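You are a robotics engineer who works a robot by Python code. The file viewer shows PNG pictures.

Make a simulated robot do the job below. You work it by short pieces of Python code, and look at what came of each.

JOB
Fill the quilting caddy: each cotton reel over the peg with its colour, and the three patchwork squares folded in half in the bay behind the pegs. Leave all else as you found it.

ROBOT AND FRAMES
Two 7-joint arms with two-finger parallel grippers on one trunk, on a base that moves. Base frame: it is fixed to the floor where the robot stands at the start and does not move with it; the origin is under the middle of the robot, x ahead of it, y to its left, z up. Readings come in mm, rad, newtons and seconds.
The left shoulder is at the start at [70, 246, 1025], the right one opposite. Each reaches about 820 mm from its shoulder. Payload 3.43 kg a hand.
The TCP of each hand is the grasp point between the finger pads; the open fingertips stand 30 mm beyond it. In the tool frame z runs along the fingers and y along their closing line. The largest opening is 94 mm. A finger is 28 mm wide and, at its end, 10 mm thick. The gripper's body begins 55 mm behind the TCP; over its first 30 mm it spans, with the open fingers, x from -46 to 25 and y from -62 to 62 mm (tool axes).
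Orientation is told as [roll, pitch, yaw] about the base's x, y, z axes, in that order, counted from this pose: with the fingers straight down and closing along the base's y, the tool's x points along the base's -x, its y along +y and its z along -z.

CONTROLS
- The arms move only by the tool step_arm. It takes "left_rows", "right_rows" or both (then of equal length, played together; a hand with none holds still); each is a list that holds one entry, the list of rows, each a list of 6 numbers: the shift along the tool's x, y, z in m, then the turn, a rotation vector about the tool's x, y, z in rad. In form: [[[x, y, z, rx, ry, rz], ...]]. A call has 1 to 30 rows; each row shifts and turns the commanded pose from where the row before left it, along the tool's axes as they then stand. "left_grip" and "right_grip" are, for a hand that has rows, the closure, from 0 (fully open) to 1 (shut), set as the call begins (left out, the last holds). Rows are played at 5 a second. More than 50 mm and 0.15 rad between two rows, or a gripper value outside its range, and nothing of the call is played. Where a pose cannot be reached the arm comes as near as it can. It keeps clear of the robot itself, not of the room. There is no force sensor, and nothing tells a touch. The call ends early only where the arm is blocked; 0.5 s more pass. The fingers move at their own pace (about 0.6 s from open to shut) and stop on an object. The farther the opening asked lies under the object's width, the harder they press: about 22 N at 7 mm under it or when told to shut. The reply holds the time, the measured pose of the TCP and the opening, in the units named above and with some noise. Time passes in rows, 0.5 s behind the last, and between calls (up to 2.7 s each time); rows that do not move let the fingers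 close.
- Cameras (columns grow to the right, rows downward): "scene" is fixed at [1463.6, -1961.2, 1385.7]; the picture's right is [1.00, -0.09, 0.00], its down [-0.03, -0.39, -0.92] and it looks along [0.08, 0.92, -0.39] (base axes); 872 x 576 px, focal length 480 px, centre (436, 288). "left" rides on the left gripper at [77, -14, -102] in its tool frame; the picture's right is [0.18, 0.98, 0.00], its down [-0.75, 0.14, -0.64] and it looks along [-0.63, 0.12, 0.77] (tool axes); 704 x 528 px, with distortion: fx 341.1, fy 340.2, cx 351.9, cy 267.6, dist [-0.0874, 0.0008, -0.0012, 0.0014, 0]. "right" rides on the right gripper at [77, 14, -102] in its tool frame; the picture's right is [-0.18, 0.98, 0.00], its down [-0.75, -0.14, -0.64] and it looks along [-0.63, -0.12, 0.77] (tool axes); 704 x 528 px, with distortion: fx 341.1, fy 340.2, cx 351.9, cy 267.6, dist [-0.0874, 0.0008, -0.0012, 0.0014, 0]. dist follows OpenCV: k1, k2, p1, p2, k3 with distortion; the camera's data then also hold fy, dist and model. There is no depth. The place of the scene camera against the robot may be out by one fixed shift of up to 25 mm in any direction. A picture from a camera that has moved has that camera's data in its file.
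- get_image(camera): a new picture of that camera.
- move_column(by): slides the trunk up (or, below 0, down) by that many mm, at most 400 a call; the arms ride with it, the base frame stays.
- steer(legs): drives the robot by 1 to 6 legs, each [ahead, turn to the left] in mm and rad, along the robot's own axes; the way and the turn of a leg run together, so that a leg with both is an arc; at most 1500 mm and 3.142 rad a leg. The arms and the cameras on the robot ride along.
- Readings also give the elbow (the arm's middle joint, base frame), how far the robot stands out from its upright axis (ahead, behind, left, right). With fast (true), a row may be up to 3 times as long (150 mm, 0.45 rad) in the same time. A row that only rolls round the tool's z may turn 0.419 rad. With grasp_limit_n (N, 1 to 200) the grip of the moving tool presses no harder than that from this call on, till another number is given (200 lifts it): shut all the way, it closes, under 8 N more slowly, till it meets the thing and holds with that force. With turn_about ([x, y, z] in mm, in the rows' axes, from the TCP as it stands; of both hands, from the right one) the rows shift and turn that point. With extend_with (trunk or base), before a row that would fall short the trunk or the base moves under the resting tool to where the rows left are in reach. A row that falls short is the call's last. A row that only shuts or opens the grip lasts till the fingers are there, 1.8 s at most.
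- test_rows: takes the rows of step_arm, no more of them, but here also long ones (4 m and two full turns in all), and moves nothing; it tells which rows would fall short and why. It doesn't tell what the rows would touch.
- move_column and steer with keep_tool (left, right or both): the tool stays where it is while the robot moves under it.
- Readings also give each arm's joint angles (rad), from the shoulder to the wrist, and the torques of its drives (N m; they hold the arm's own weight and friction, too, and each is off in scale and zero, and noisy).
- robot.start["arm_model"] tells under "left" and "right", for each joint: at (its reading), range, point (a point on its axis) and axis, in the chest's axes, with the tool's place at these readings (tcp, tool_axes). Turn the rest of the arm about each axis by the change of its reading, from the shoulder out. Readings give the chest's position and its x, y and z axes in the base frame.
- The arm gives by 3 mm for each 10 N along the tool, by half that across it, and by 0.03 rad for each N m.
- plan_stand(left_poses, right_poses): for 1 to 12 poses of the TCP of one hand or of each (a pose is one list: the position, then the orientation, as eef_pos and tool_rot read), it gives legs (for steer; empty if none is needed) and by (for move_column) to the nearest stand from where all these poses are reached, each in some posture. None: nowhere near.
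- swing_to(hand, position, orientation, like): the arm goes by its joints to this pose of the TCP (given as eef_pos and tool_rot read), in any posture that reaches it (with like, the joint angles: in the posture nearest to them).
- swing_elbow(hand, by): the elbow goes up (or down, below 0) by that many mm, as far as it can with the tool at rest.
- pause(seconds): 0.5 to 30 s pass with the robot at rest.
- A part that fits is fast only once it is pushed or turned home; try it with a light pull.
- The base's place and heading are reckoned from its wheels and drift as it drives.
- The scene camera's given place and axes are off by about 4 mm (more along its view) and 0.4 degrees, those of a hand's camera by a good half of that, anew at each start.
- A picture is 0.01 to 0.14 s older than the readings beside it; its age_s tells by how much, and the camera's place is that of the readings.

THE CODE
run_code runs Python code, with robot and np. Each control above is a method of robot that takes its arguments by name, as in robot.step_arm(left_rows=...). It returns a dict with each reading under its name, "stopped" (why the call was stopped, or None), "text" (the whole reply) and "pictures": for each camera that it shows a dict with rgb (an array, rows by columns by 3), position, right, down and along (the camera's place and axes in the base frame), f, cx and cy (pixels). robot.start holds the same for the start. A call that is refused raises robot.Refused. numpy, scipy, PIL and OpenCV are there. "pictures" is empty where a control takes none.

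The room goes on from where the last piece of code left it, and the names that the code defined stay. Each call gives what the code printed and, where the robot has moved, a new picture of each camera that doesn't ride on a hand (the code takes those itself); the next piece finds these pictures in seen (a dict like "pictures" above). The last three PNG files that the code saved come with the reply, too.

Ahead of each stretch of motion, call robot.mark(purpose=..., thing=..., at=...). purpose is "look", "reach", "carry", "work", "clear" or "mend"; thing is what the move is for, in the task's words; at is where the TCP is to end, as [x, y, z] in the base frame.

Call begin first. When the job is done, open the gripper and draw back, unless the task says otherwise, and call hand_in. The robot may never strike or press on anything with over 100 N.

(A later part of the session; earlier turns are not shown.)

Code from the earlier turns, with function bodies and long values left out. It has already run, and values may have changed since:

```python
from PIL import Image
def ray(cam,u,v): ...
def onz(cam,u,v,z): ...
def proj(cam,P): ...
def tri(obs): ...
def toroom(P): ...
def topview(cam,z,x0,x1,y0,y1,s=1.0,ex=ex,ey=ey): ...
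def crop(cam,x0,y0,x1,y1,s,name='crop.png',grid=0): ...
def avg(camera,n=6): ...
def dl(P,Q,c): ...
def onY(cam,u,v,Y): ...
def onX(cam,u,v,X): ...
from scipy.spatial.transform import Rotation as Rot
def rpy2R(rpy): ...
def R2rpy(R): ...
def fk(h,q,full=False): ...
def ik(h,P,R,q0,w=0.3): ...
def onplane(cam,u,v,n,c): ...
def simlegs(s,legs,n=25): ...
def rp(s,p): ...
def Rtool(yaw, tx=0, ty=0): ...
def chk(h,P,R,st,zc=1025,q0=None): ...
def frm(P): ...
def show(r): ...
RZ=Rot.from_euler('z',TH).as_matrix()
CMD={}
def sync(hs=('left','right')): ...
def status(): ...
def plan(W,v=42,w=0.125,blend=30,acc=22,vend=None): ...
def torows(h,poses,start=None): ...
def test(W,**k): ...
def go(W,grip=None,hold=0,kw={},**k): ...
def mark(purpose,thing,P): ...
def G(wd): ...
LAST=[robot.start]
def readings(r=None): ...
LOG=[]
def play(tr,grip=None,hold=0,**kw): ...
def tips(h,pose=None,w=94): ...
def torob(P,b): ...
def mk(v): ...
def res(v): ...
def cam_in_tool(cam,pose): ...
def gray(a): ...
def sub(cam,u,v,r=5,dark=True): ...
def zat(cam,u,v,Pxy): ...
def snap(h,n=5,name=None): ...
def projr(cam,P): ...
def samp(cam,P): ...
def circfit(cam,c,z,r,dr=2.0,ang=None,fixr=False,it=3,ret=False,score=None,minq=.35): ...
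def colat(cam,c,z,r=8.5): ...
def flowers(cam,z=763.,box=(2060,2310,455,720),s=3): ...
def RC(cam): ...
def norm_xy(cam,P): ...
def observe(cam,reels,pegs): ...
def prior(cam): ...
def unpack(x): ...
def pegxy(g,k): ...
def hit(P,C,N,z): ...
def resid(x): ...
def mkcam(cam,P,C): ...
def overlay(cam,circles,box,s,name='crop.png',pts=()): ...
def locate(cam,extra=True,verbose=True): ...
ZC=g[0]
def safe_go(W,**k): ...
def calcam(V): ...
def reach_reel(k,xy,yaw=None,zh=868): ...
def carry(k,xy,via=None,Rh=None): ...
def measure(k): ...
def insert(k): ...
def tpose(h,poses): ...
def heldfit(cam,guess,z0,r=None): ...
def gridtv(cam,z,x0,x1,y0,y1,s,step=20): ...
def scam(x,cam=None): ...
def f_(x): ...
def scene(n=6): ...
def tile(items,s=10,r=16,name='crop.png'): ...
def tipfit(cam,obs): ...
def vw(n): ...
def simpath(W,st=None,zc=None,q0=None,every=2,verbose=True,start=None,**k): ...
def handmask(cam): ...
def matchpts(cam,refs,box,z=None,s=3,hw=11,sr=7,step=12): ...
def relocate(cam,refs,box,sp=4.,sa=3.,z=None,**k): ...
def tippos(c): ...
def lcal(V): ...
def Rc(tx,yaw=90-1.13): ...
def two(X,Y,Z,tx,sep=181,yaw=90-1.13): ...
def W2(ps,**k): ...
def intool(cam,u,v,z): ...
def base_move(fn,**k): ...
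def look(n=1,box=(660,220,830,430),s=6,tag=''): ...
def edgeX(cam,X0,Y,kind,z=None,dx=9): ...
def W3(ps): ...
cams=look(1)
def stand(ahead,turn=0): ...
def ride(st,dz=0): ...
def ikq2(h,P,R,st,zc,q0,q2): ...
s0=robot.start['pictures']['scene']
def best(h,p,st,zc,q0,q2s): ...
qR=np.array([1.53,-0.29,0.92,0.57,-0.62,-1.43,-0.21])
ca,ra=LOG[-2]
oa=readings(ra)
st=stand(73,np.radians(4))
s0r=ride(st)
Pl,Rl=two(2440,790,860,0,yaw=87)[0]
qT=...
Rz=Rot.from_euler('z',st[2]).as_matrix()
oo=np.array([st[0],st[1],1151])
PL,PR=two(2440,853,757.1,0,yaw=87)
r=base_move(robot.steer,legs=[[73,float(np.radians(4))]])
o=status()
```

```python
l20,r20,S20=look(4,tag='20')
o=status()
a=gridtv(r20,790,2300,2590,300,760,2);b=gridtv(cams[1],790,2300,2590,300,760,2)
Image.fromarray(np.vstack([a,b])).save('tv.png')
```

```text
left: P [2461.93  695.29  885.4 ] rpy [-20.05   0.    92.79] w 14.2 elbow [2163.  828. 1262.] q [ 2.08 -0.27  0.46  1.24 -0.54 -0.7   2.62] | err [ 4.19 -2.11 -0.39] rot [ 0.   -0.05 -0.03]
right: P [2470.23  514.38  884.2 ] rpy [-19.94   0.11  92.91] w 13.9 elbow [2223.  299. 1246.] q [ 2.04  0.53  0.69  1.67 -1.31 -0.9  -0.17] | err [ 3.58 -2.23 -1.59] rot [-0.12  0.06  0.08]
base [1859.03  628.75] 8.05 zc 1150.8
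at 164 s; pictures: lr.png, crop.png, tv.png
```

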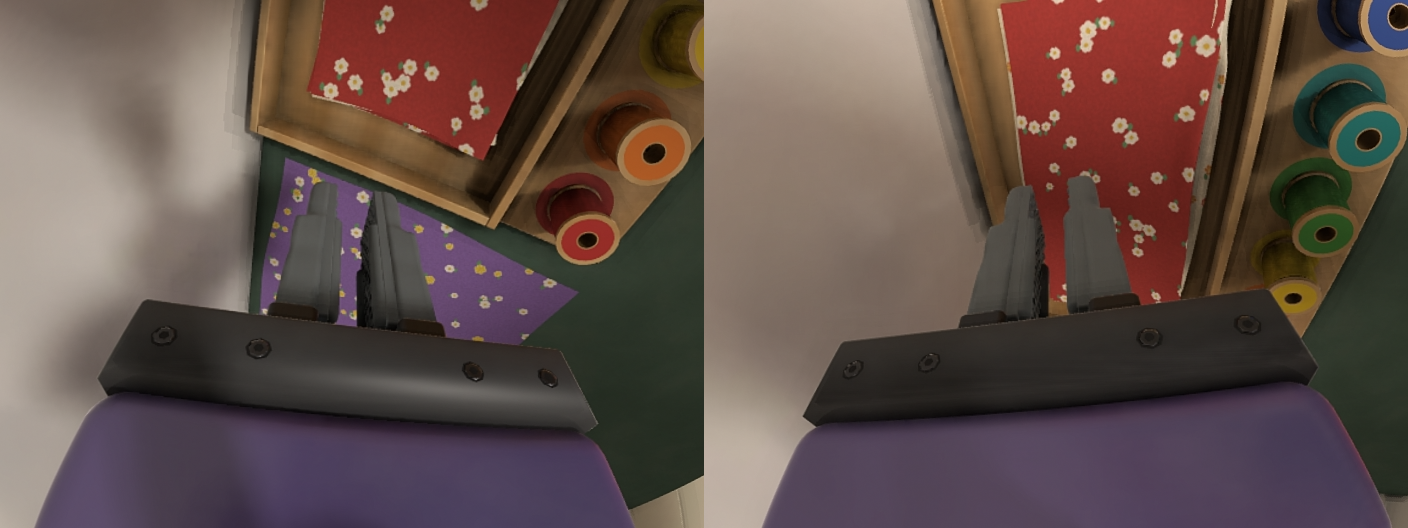

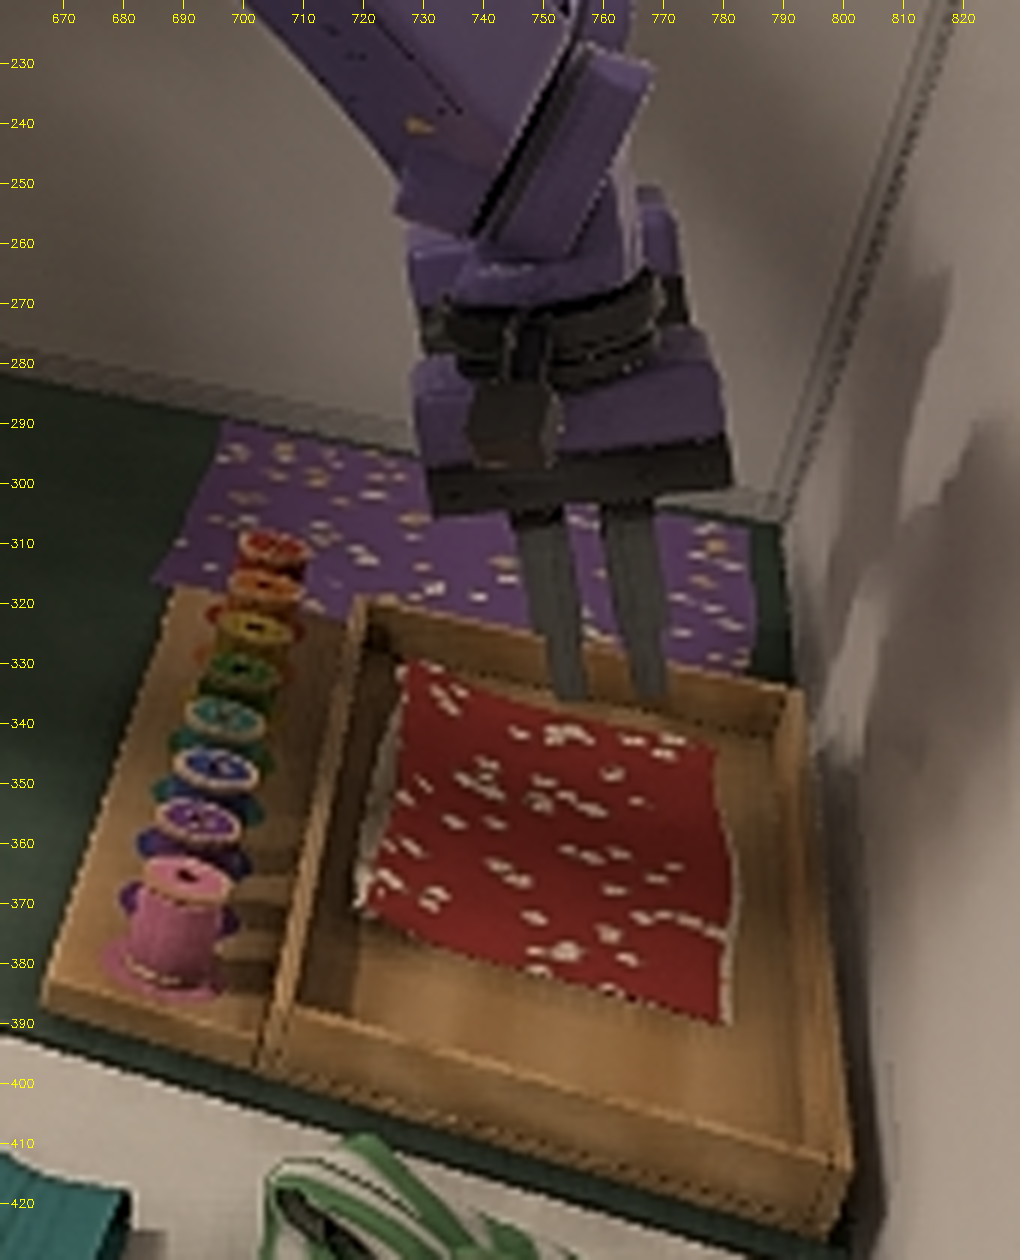

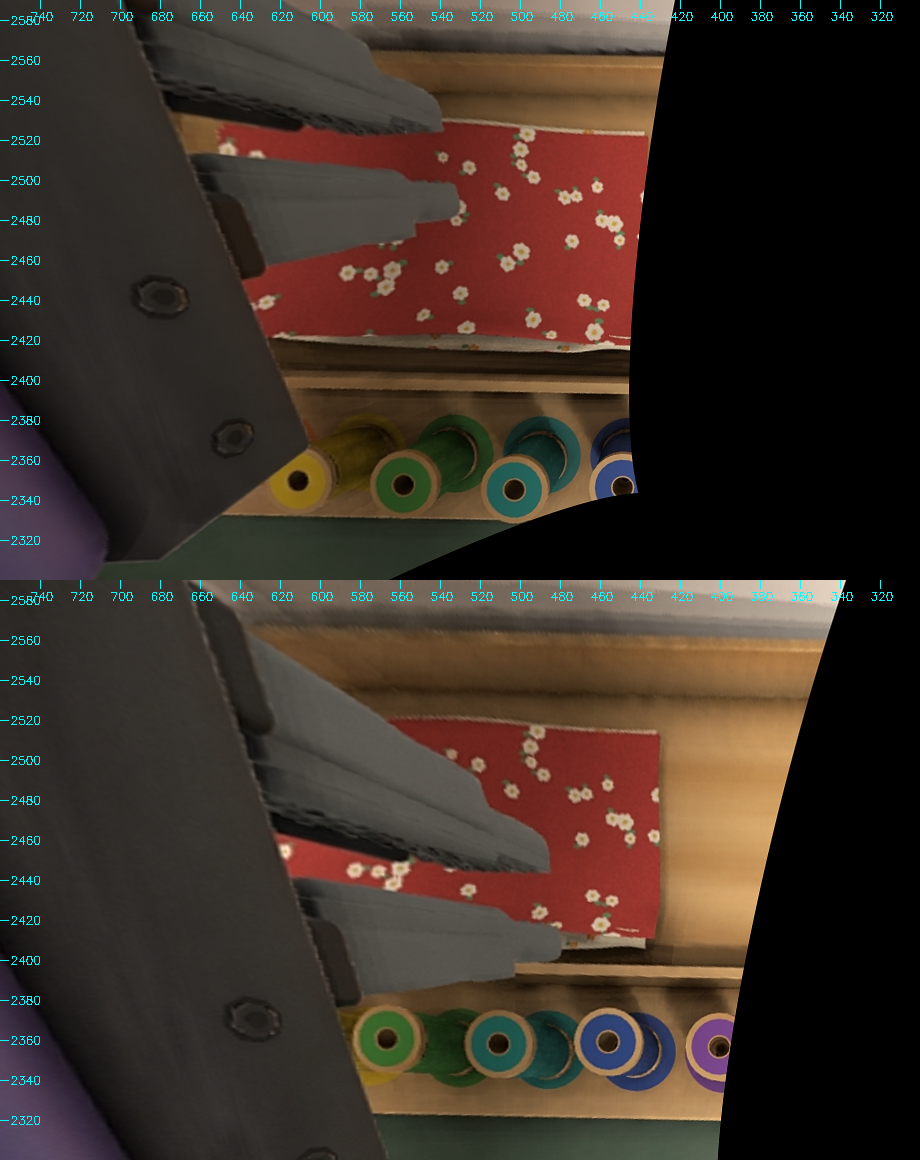

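```python
print('NR',toroom(onz(l20,577,292,ZC)),'FR',toroom(onz(l20,285,158,ZC)))
o=readings();st=o['base']
Pl,Rl=two(2440,795,858,0,yaw=87)[0]
qT,e,pts=ikq2('left',Pl,Rl,st,o['zc'],o['left_q'],-0.14);print(qT,e,pts[3].round())
pos=[float(x) for x in RZ@Pl];ori=[float(x) for x in R2rpy(RZ@Rl)];print(pos,ori, np.abs(rpy2R(ori)-RZ@Rl).max())
```

```text
NR [2315.86  742.04  759.73] FR [2554.45  729.21  759.73]
[ 2.07 -0.14  0.04  1.16  0.33 -1.06  1.78] 0.0 [2163.  879. 1262.]
[2483.948325084463, -768.5228798993146, 889.7] [0.0, 0.0, 0.8709192967451702] 1.1102230246251565e-16
at 164 s; pictures: none, as the robot has not moved
```

```python
mark('reach','purple patchwork square',PL[0])
r=robot.swing_to(hand='left',position=pos,orientation=ori,like=[float(x) for x in qT]);LAST[0]=r;print(r['stopped'])
CMD['left']=(Pl,Rl)
o=status()
Wn=W3([(2440,853,842,0,87)])
simpath(Wn,verbose=False)
test(Wn)
```

```text
None
left: P [2445.32  885.35  888.5 ] rpy [-0.17  0.06 86.78] w 14.2 elbow [2165.  875. 1264.] q [ 2.08 -0.14  0.03  1.17  0.34 -1.05  1.76] | err [ 0.59 -0.03 -1.2 ] rot [-0.07 -0.17 -0.22]
right: P [2470.2  514.1  884.2] rpy [-19.94   0.11  92.91] w 13.9 elbow [2220.  298. 1247.] q [ 2.04  0.53  0.69  1.67 -1.31 -0.9  -0.17] | err [ 3.54 -2.51 -1.59] rot [-0.12  0.06  0.08]
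base [1859.17  628.73] 8.05 zc 1151.2
left 8 rows; elbow Y range 880.0 909.0 max err 0 end q [ 2.02 -0.04 -0.01  1.12  0.31 -1.05  1.68]
right 8 rows; elbow Y range 312.0 515.0 max err 0 end q [ 1.64 -0.2   0.99  0.72 -0.62 -1.48 -0.14]
8 rows; every row is in reach
at 165 s; pictures: scene
```

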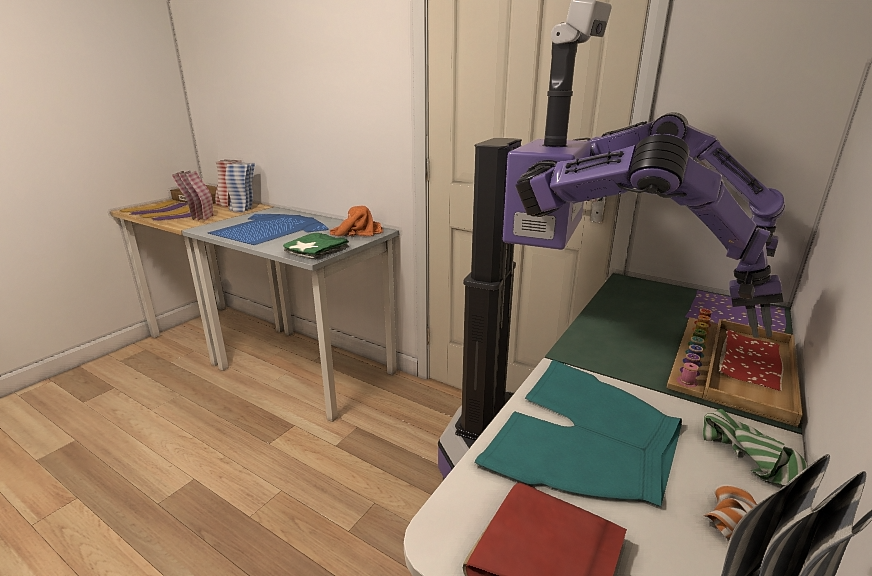

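```python
l21=lcal(snap('left',4,name='L21'))
print([(Y,edgeX(l21,2313+(Y-742)*.05,Y,'purple'),edgeX(l21,2555+(Y-730)*.05,Y,'purple')) for Y in (763,800,850,900,944)])
Image.fromarray(gridtv(l21,ZC,2280,2600,690,1020,3)).save('tv.png')
CMD['right']=(readings()['right'][0].copy(),CMD['right'][1])
Wn=W3([(2441,853,842,0,87)])
mark('reach','purple patchwork square',PR[0])
safe_go(Wn,v=38,acc=14,grip={'left':G(40),'right':G(40)})
o=status()
```

```text
[(763, None, None), (800, np.float64(2320.0), None), (850, np.float64(2322.4), np.float64(2564.7)), (900, np.float64(2325.3), np.float64(2564.9)), (944, np.float64(2327.2), np.float64(2565.4))]
left: P [2445.47  943.51  873.7 ] rpy [-0.17  0.06 86.78] w 40.1 elbow [2168.  907. 1250.] q [ 2.02 -0.04 -0.01  1.13  0.31 -1.04  1.66] | err [-0.27  0.13  0.  ] rot [-0.07 -0.17 -0.22]
right: P [2436.89  763.37  874.1 ] rpy [ 0.17  0.4  86.83] w 40.2 elbow [2227.  518. 1153.] q [ 1.66 -0.23  0.94  0.7  -0.56 -1.48 -0.15] | err [0.63 0.75 0.4 ] rot [-0.39  0.19 -0.17]
base [1859.17  628.73] 8.05 zc 1150.4
at 168 s; pictures: scene, tv.png
```

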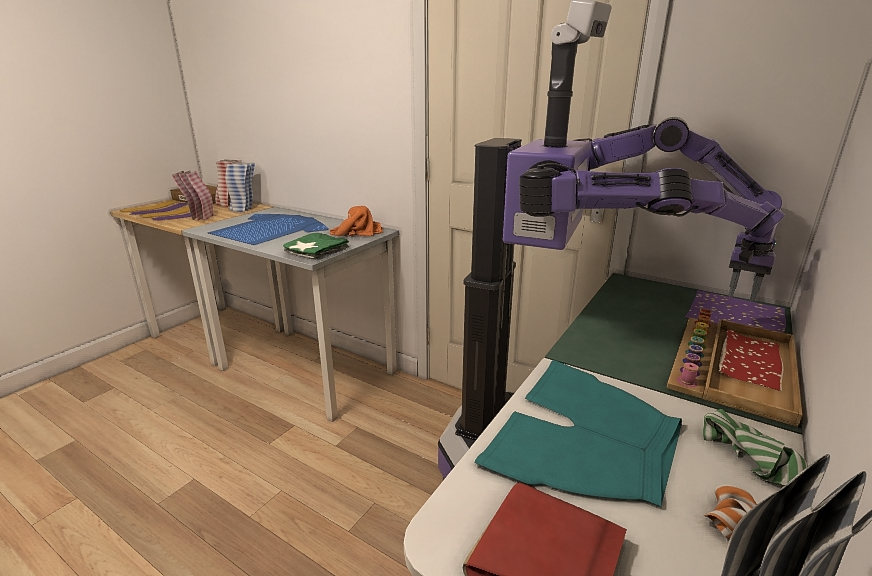

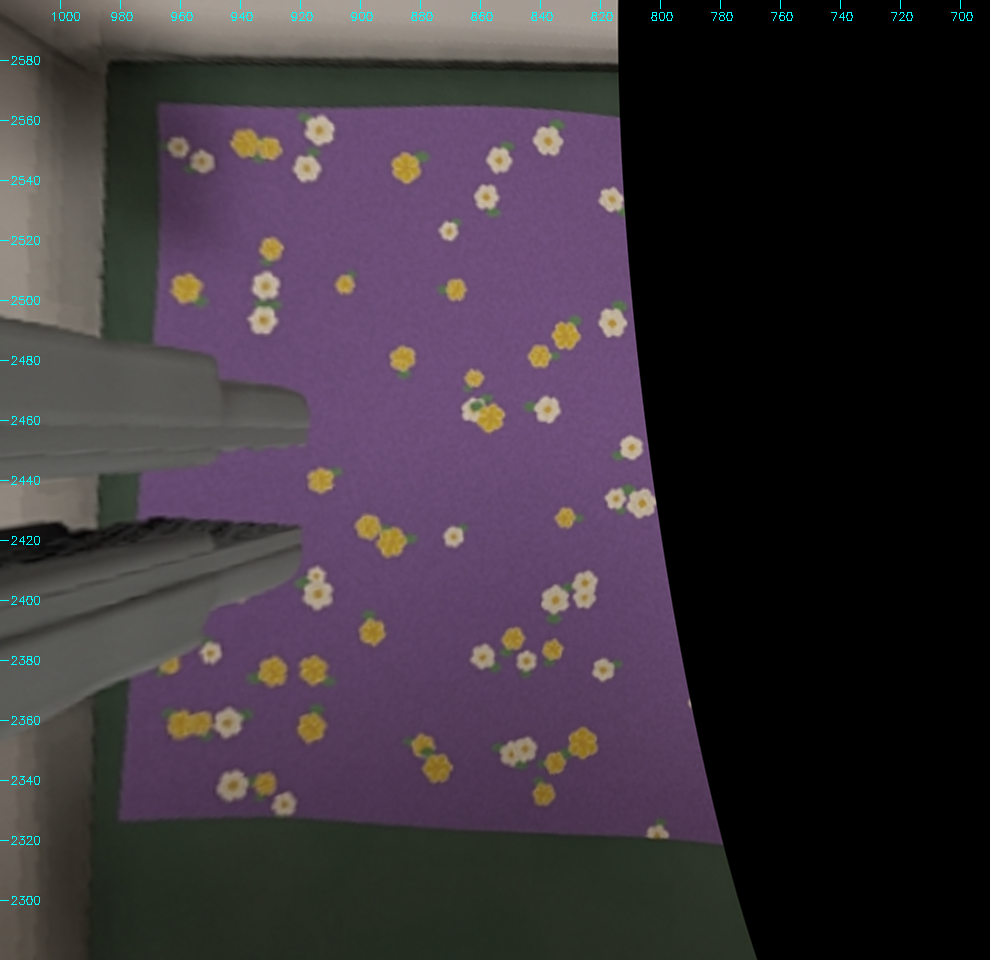

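```python
mark('reach','purple patchwork square',PL[0])
base_move(robot.move_column,by=-41)
o=status()
l22,r22,S22=look(5,tag='22')
for nm,c in (('L',l22),('R',r22)):
    print(nm,[(Y,edgeX(c,2314+(Y-742)*.055,Y,'purple'),edgeX(c,2556+(Y-730)*.05,Y,'purple')) for Y in (763,800,850,900,944)])
Image.fromarray(np.hstack([gridtv(l22,ZC,2280,2600,840,1020,3),gridtv(r22,ZC,2280,2600,670,850,3)])).save('tv.png')
```

```text
None
left: P [2444.97  943.01  832.4 ] rpy [-0.17  0.06 86.78] w 40.1 elbow [2168.  909. 1209.] q [ 2.02 -0.04 -0.01  1.13  0.31 -1.04  1.67] | err [-0.7  -0.45 -0.3 ] rot [-0.07 -0.17 -0.22]
right: P [2437.44  762.65  833.6 ] rpy [ 0.    0.34 86.89] w 40.2 elbow [2227.  519. 1116.] q [ 1.65 -0.22  0.97  0.7  -0.6  -1.49 -0.14] | err [ 1.23 -0.05  0.9 ] rot [-0.34  0.02 -0.11]
base [1859.11  628.81] 8.05 zc 1109.4
L [(763, np.float64(2311.1), np.float64(2555.3)), (800, None, None), (850, np.float64(2321.5), None), (900, np.float64(2324.7), np.float64(2564.0)), (944, np.float64(2326.4), np.float64(2564.5))]
R [(763, np.float64(2315.2), np.float64(2554.8)), (800, np.float64(2323.5), np.float64(2553.8)), (850, np.float64(2321.2), np.float64(2564.7)), (900, np.float64(2320.6), np.float64(2562.2)), (944, np.float64(2329.4), np.float64(2571.1))]
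at 169 s; pictures: scene, lr.png, crop.png, tv.png
```

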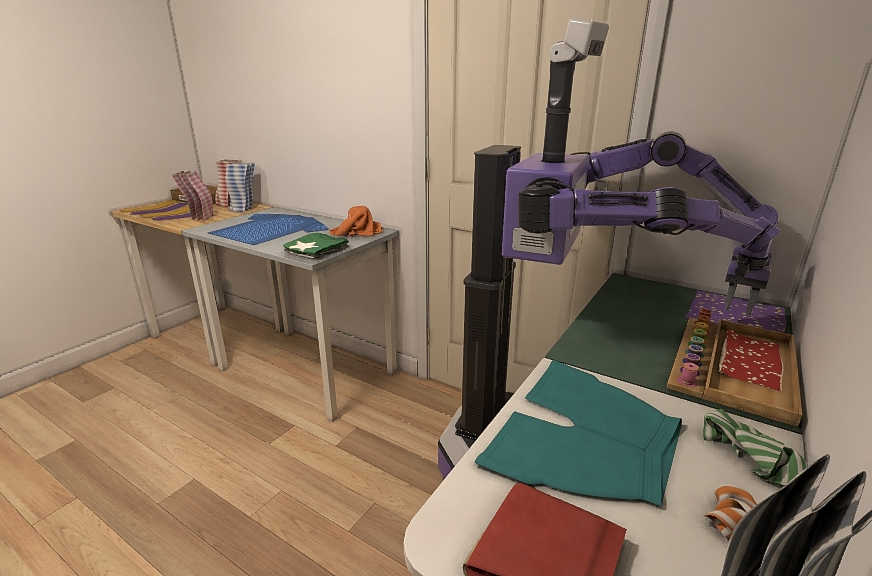

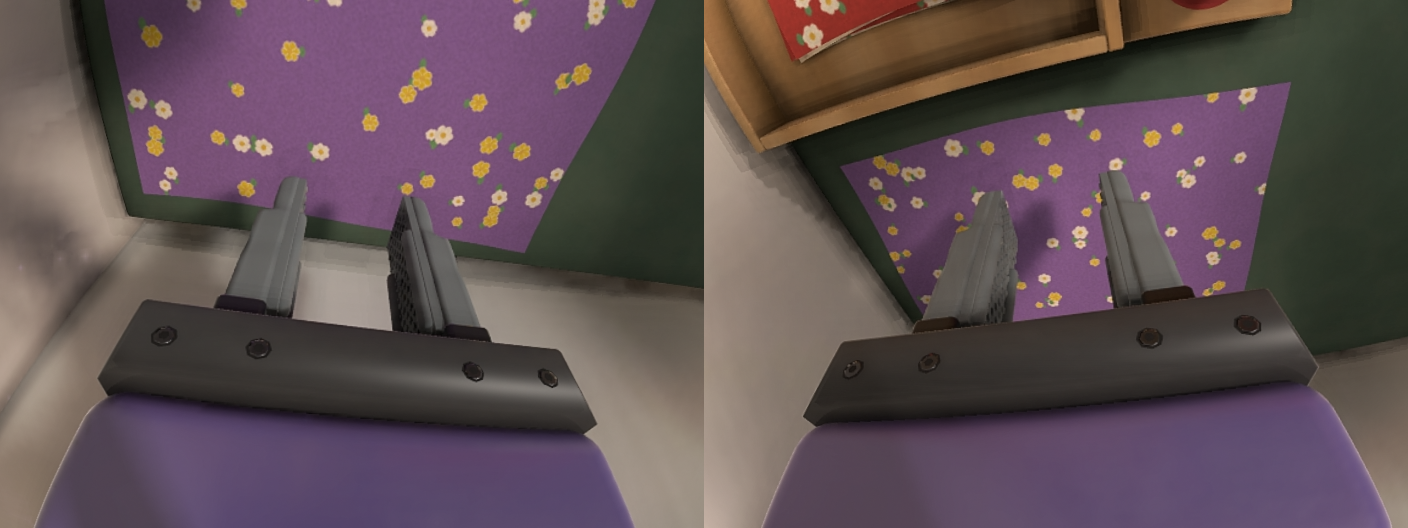

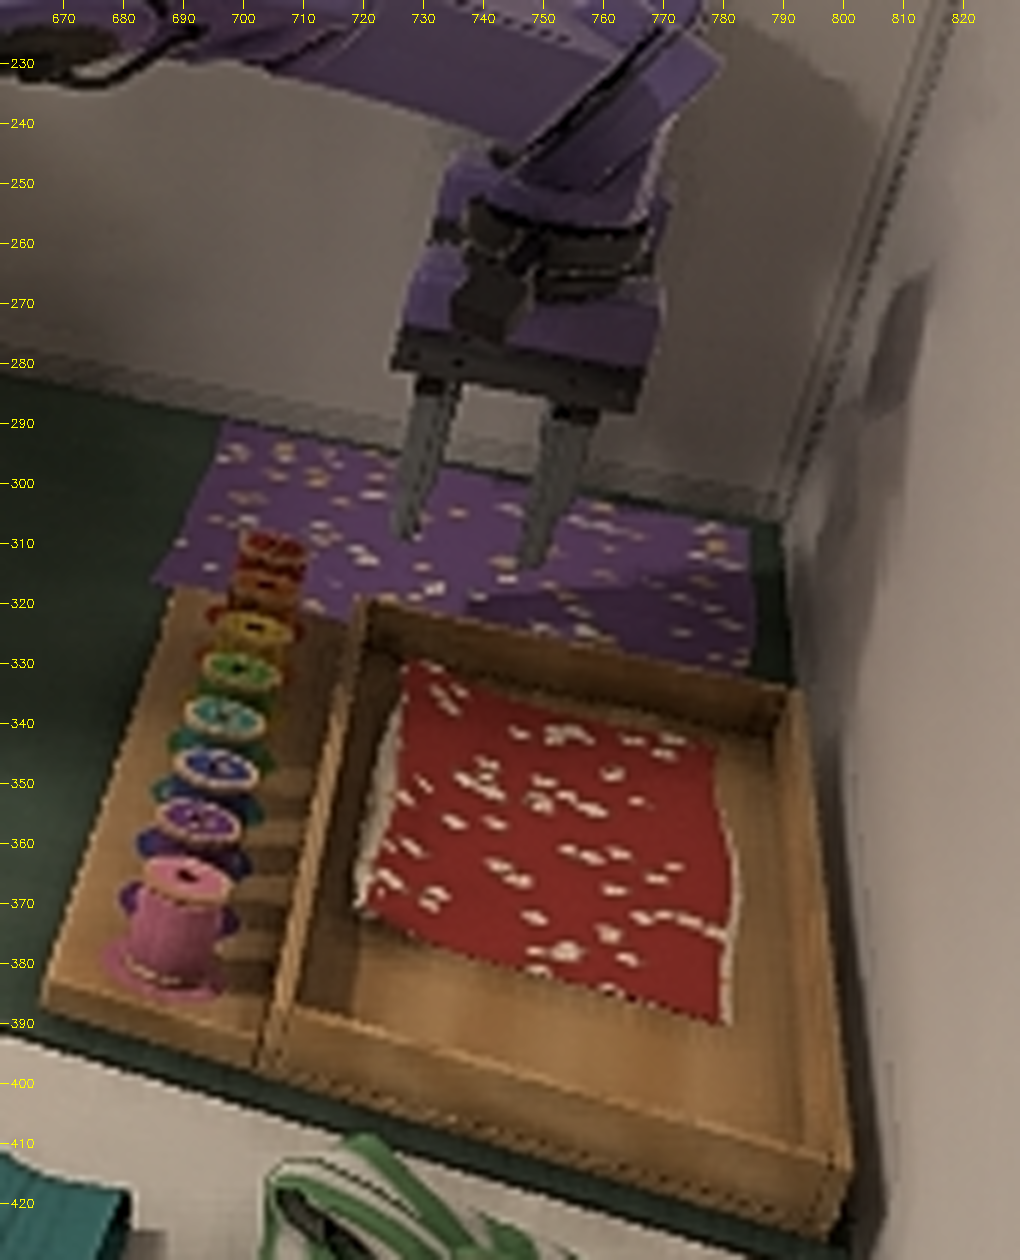

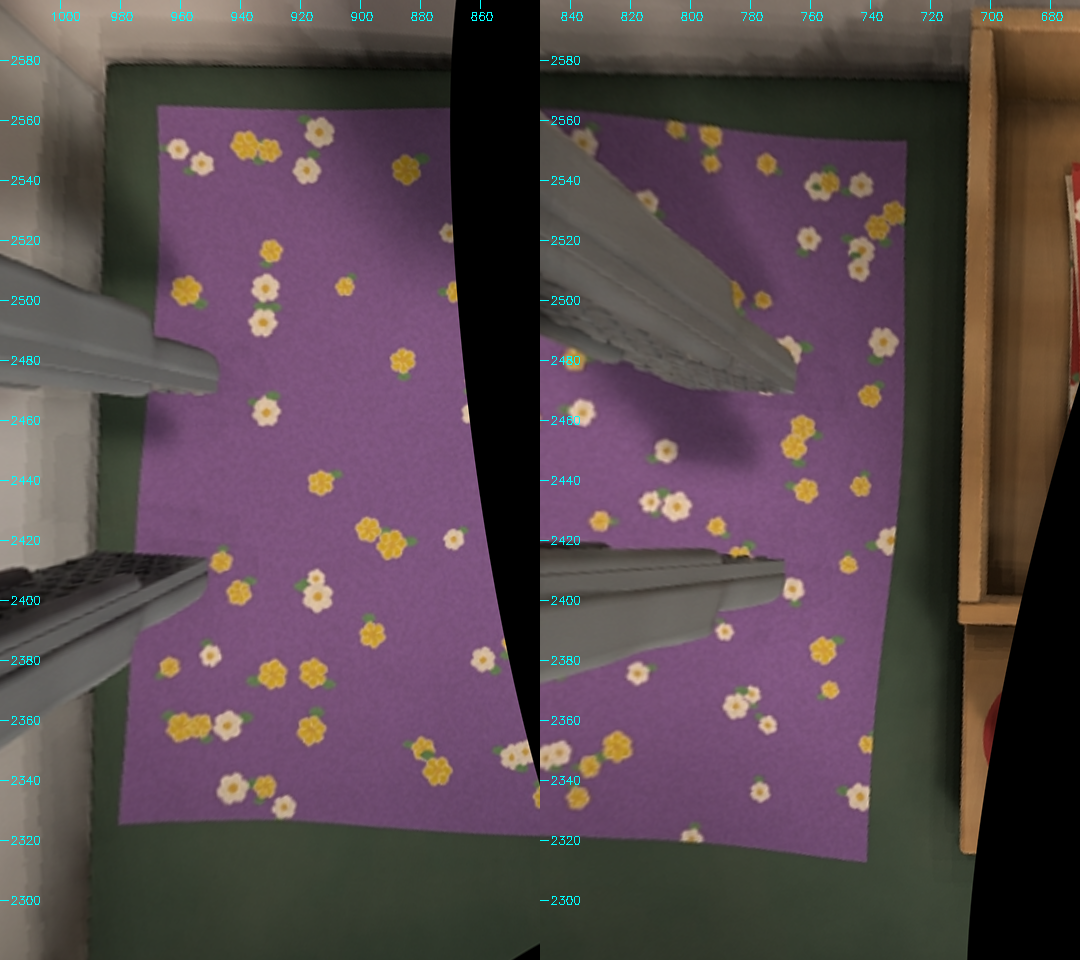

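```python
tq0={h:readings()[h+'_tq'] for h in ('left','right')}
Lp=(np.array([2446.0,943.6,788.6]),CMD['left'][1]);Rp=(np.array([2434.6,762.4,787.8]),Rc(-0.0,87))
mark('reach','purple patchwork square',Lp[0])
Wd={'left':[(Lp[0]+[0,0,9],Lp[1]),Lp],'right':[(Rp[0]+[0,0,9],Rp[1]),Rp]}
safe_go(Wd,v=[16,5],acc=8,blend=3)
o=status()
for h in tq0: print(h,o[h+'_tq']-tq0[h])
l23,r23,S23=look(4,tag='23')
for nm,c in (('L',l23),('R',r23)):
    print(nm,[(Y,edgeX(c,2314+(Y-742)*.055,Y,'purple'),edgeX(c,2556+(Y-730)*.05,Y,'purple')) for Y in (763,944)])
```

```text
left: P [2445.93  944.73  791.1 ] rpy [-0.29  0.   86.83] w 39.7 elbow [2178.  912. 1177.] q [ 1.92 -0.04 -0.02  1.07  0.3  -0.99  1.65] | err [-0.07  1.13  2.5 ] rot [-0.02 -0.29 -0.17]
right: P [2435.65  764.69  791.6 ] rpy [-0.11  0.17 87.  ] w 40.2 elbow [2224.  529. 1088.] q [ 1.55 -0.26  0.93  0.6  -0.62 -1.44 -0.19] | err [1.05 2.29 3.8 ] rot [-0.18 -0.11  0.  ]
base [1859.17  628.73] 8.05 zc 1109.3
left [-3.05 -1.85  0.28  2.17  0.17 -0.24  0.03]
right [-2.05 -0.52 -0.9   0.87 -0.02 -0.06 -0.01]
L [(763, np.float64(2309.5), None), (944, np.float64(2326.6), np.float64(2565.3))]
R [(763, np.float64(2314.5), np.float64(2555.1)), (944, np.float64(2327.9), np.float64(2566.4))]
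at 171 s; pictures: scene, lr.png, crop.png
```

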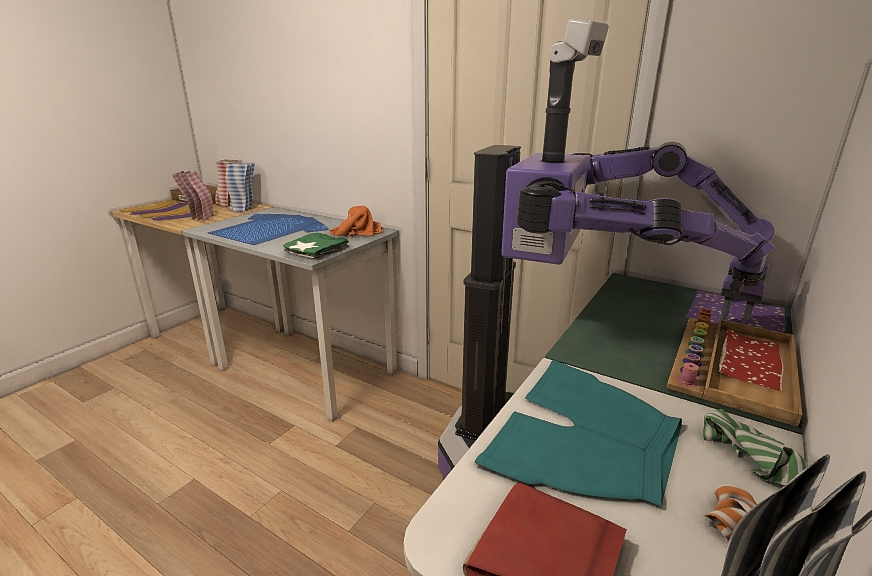

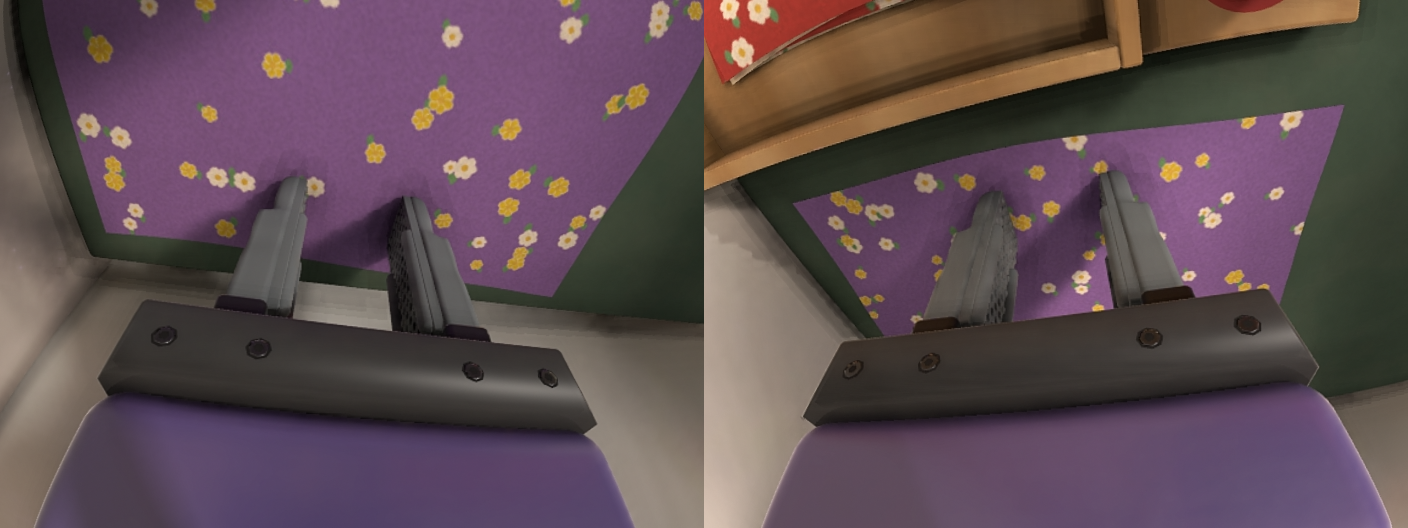

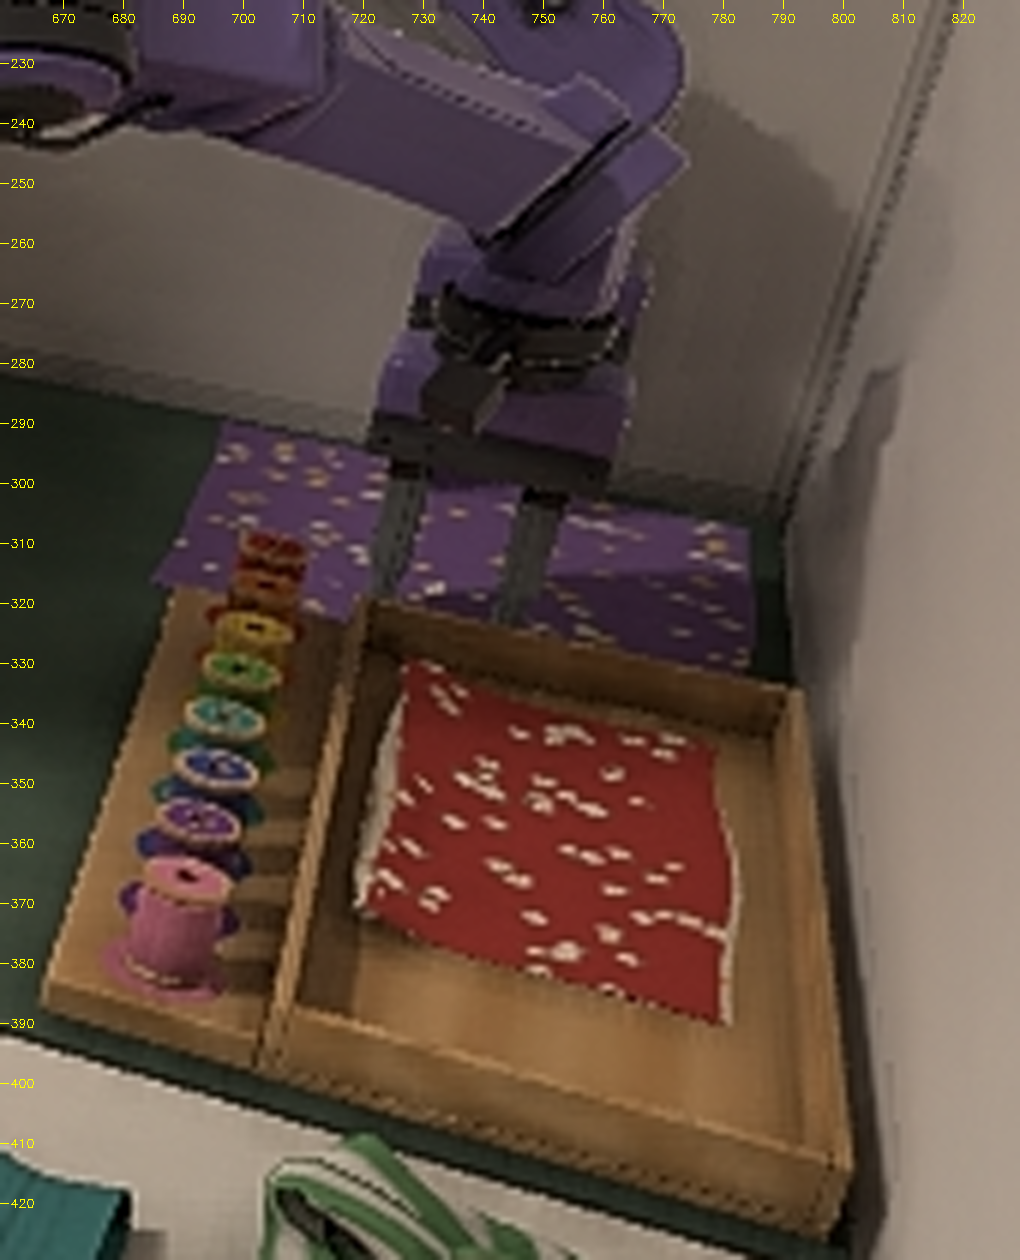

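```python
mark('work','purple patchwork square',Lp[0])
play({'left':[CMD['left']],'right':[CMD['right']]},grip={'left':1.0,'right':1.0})
o=status()
l24,r24,S24=look(3,tag='24')
for nm,c in (('L',l24),('R',r24)):
    print(nm,[(Y,edgeX(c,2314+19+(Y-742)*.055,Y,'purple',dx=16),edgeX(c,2556-19+(Y-730)*.05,Y,'purple',dx=16)) for Y in (763,944)])
Image.fromarray(np.hstack([gridtv(l24,ZC,2280,2600,840,1020,3),gridtv(r24,ZC,2280,2600,670,850,3)])).save('tv.png')
```

```text
left: P [2444.53  944.42  791.  ] rpy [-0.17 -0.11 86.83] w 2.4 elbow [2178.  906. 1182.] q [ 1.92 -0.04 -0.02  1.07  0.3  -0.99  1.65] | err [-1.47  0.82  2.4 ] rot [ 0.11 -0.18 -0.17]
right: P [2435.09  764.77  791.6 ] rpy [-0.29  0.06 87.23] w 4.3 elbow [2224.  527. 1088.] q [ 1.55 -0.26  0.93  0.62 -0.63 -1.42 -0.2 ] | err [0.49 2.37 3.8 ] rot [-0.07 -0.28  0.23]
base [1859.11  628.81] 8.05 zc 1109.1
L [(763, np.float64(2321.6), None), (944, np.float64(2339.3), np.float64(2543.8))]
R [(763, np.float64(2330.0), np.float64(2542.2)), (944, np.float64(2347.5), np.float64(2535.2))]
at 176 s; pictures: scene, lr.png, crop.png, tv.png
```

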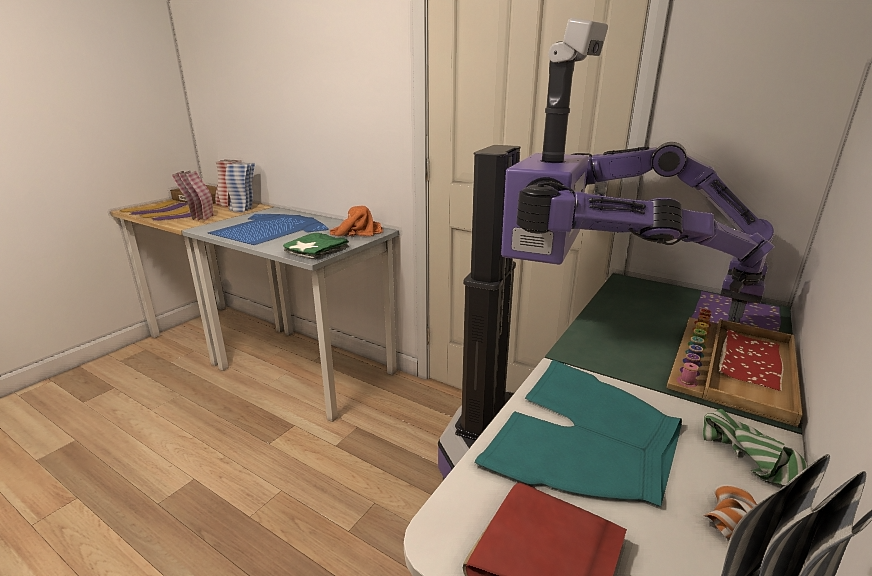

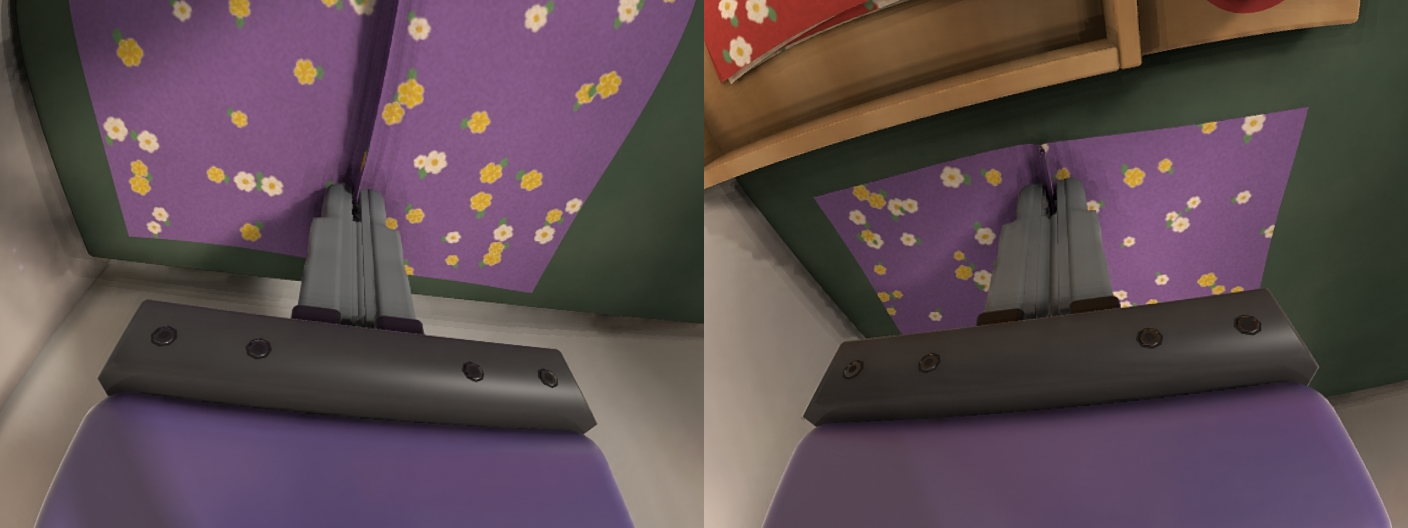

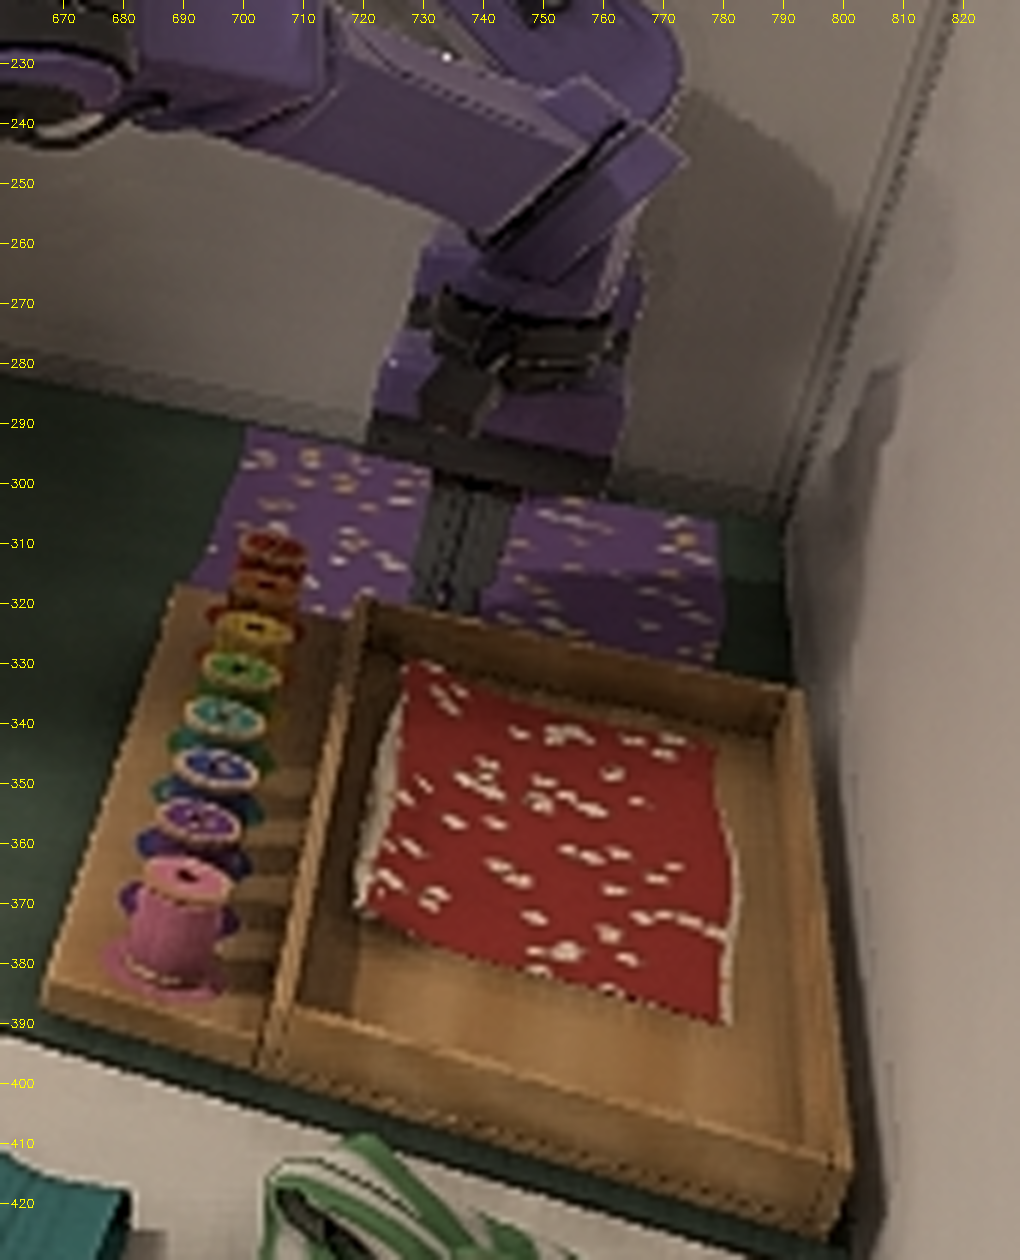

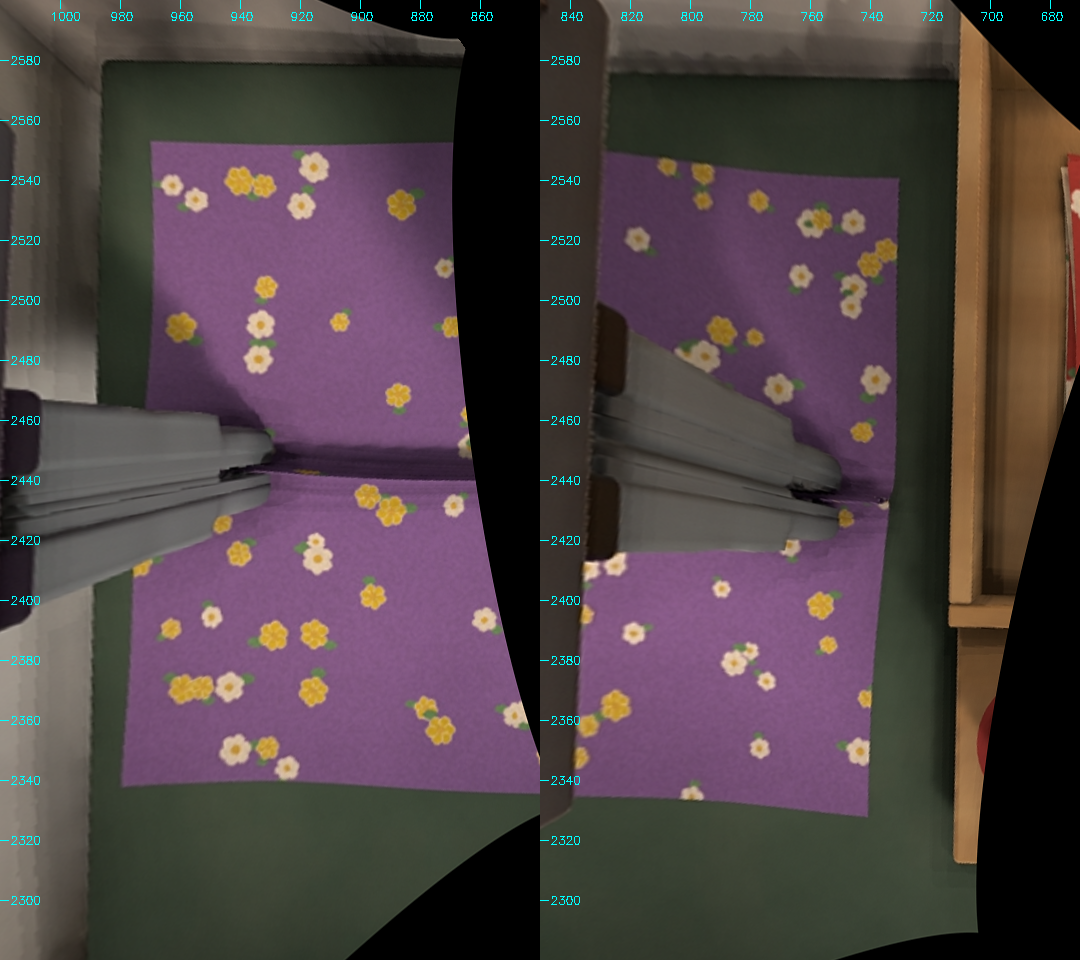

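```python
def up(dz): return {h:[(CMD[h][0]+[0,0,dz],CMD[h][1])] for h in CMD}
def cat(*Ws): return {h:sum([W[h] for W in Ws],[]) for h in Ws[0]}
Wl=cat(up(7),up(128),W3([(2442,820,918,0,87.3),(2445,735,925,4,88)]))
kl=dict(v=[4,22,28,30],blend=[3,25,30],acc=7)
q=simpath(Wl,every=2,**kl)
test(Wl,**kl)
s1={h:Wl[h][-1] for h in Wl}
for q2 in (-.2,-.1,0):
    qq,e,pts=ikq2('left',*s1['left'],o['base'],o['zc'],q['left'],q2);print('swung',qq,pts[3].round())
    Wc=W2([(2462,575,930,20),(2534,557,901,37)])
    q_=simpath(Wc,start=s1,q0={'left':qq,'right':q['right']},verbose=False,v=[32,24],blend=60,acc=6)
    Wy=W2([(2546,557,883,37),(2530,557,869,34),(2502,557,857,29),(2472,557,839,25),(2449,557,819,22),(2437,557,803,21),(2435,557,791,20)])
    q_=simpath(Wy,start={h:Wc[h][-1] for h in Wc},q0=q_,verbose=False,v=[10,11,12,12,11,9,7],blend=[5,12,14,12,8,5],acc=5)
```

```text
left [2446.  944.  792.] [ 1.91 -0.04 -0.02  1.05  0.31 -1.    1.66] 0.0 [2175.  910. 1178.]
left [2446.  944.  805.] [ 1.95 -0.04 -0.01  1.07  0.31 -1.02  1.66] 0.0 [2173.  909. 1188.]
left [2446.  944.  841.] [ 2.03 -0.04 -0.01  1.12  0.32 -1.07  1.68] 0.0 [2165.  909. 1212.]
left [2446.  944.  883.] [ 2.12 -0.04 -0.    1.15  0.34 -1.14  1.71] 0.0 [2154.  908. 1236.]
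left [2446.  935.  923.] [ 2.2  -0.05  0.01  1.16  0.36 -1.22  1.75] 0.0 [2144.  903. 1256.]
left [2446.  895.  950.] [ 2.27 -0.11  0.04  1.19  0.39 -1.26  1.83] 0.0 [2135.  882. 1272.]
left [2446.  854.  954.] [ 2.31 -0.18  0.08  1.22  0.41 -1.2   1.87] 0.0 [2130.  860. 1278.]
left [2446.  831.  956.] [ 2.33 -0.22  0.1   1.24  0.41 -1.18  1.9 ] 0.0 [2126.  848. 1281.]
left [2446.  826.  957.] [ 2.33 -0.23  0.1   1.24  0.41 -1.17  1.91] 0.0 [2126.  845. 1281.]
left 16 rows; elbow Y range 845.0 910.0 max err 0 end q [ 2.33 -0.23  0.1   1.24  0.41 -1.17  1.91]
right [2435.  762.  792.] [ 1.56 -0.24  0.93  0.63 -0.63 -1.42 -0.19] 0.0 [2222.  526. 1089.]
right [2435.  762.  805.] [ 1.6  -0.23  0.93  0.67 -0.62 -1.43 -0.18] 0.0 [2224.  522. 1099.]
right [2435.  762.  841.] [ 1.68 -0.2   0.96  0.74 -0.58 -1.48 -0.14] 0.0 [2228.  514. 1123.]
right [2435.  762.  883.] [ 1.76 -0.18  0.99  0.79 -0.53 -1.55 -0.1 ] 0.0 [2228.  508. 1147.]
right [2435.  754.  922.] [ 1.84 -0.13  1.02  0.84 -0.49 -1.61 -0.07] 0.0 [2229.  496. 1171.]
right [2438.  714.  950.] [ 1.94  0.02  1.02  1.04 -0.5  -1.59 -0.07] 0.0 [2233.  454. 1201.]
right [2439.  673.  954.] [ 2.01  0.16  1.    1.22 -0.57 -1.52 -0.08] 0.0 [2232.  412. 1218.]
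right [2440.  650.  956.] [ 2.04  0.23  0.98  1.31 -0.61 -1.49 -0.09] 0.0 [2230.  390. 1225.]
right [2440.  645.  957.] [ 2.05  0.25  0.98  1.33 -0.62 -1.48 -0.09] 0.0 [2229.  385. 1226.]
right 16 rows; elbow Y range 385.0 526.0 max err 0 end q [ 2.05  0.25  0.98  1.33 -0.62 -1.48 -0.09]
16 rows; every row is in reach
swung [ 2.32 -0.2   0.14  1.24  0.35 -1.17  1.94] [2127.  853. 1281.]
left 13 rows; elbow Y range 794.0 848.0 max err 0 end q [ 2.16 -0.38  0.45  1.12 -0.71 -0.6   2.73]
right 13 rows; elbow Y range 242.0 377.0 max err 0 end q [ 2.14  0.74  0.76  1.77 -1.66 -0.98  0.03]
left 17 rows; elbow Y range 797.0 810.0 max err 0 end q [ 2.06 -0.35  0.51  1.3  -0.66 -0.65  2.74]
right 17 rows; elbow Y range 237.0 251.0 max err 0 end q [ 2.02  0.76  0.7   1.89 -1.55 -0.98  0.03]
swung [ 2.3  -0.1   0.27  1.24  0.16 -1.18  2.05] [2129.  879. 1280.]
left 13 rows; elbow Y range 794.0 874.0 max err 0 end q [ 2.16 -0.38  0.45  1.12 -0.71 -0.6   2.73]
right 13 rows; elbow Y range 242.0 377.0 max err 0 end q [ 2.14  0.74  0.76  1.77 -1.66 -0.98  0.03]
left 17 rows; elbow Y range 797.0 810.0 max err 0 end q [ 2.06 -0.35  0.51  1.3  -0.66 -0.65  2.74]
right 17 rows; elbow Y range 237.0 251.0 max err 0 end q [ 2.02  0.76  0.7   1.89 -1.55 -0.98  0.03]
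swung [ 2.27  0.    0.4   1.24 -0.03 -1.21  2.17] [2132.  905. 1274.]
left 13 rows; elbow Y range 795.0 900.0 max err 0 end q [ 2.16 -0.38  0.45  1.12 -0.71 -0.6   2.73]
right 13 rows; elbow Y range 242.0 377.0 max err 0 end q [ 2.14  0.74  0.76  1.77 -1.66 -0.98  0.03]
left 17 rows; elbow Y range 797.0 810.0 max err 0 end q [ 2.06 -0.35  0.51  1.3  -0.66 -0.65  2.74]
right 17 rows; elbow Y range 237.0 251.0 max err 0 end q [ 2.02  0.76  0.7   1.89 -1.55 -0.98  0.03]
at 176 s; pictures: scene
```

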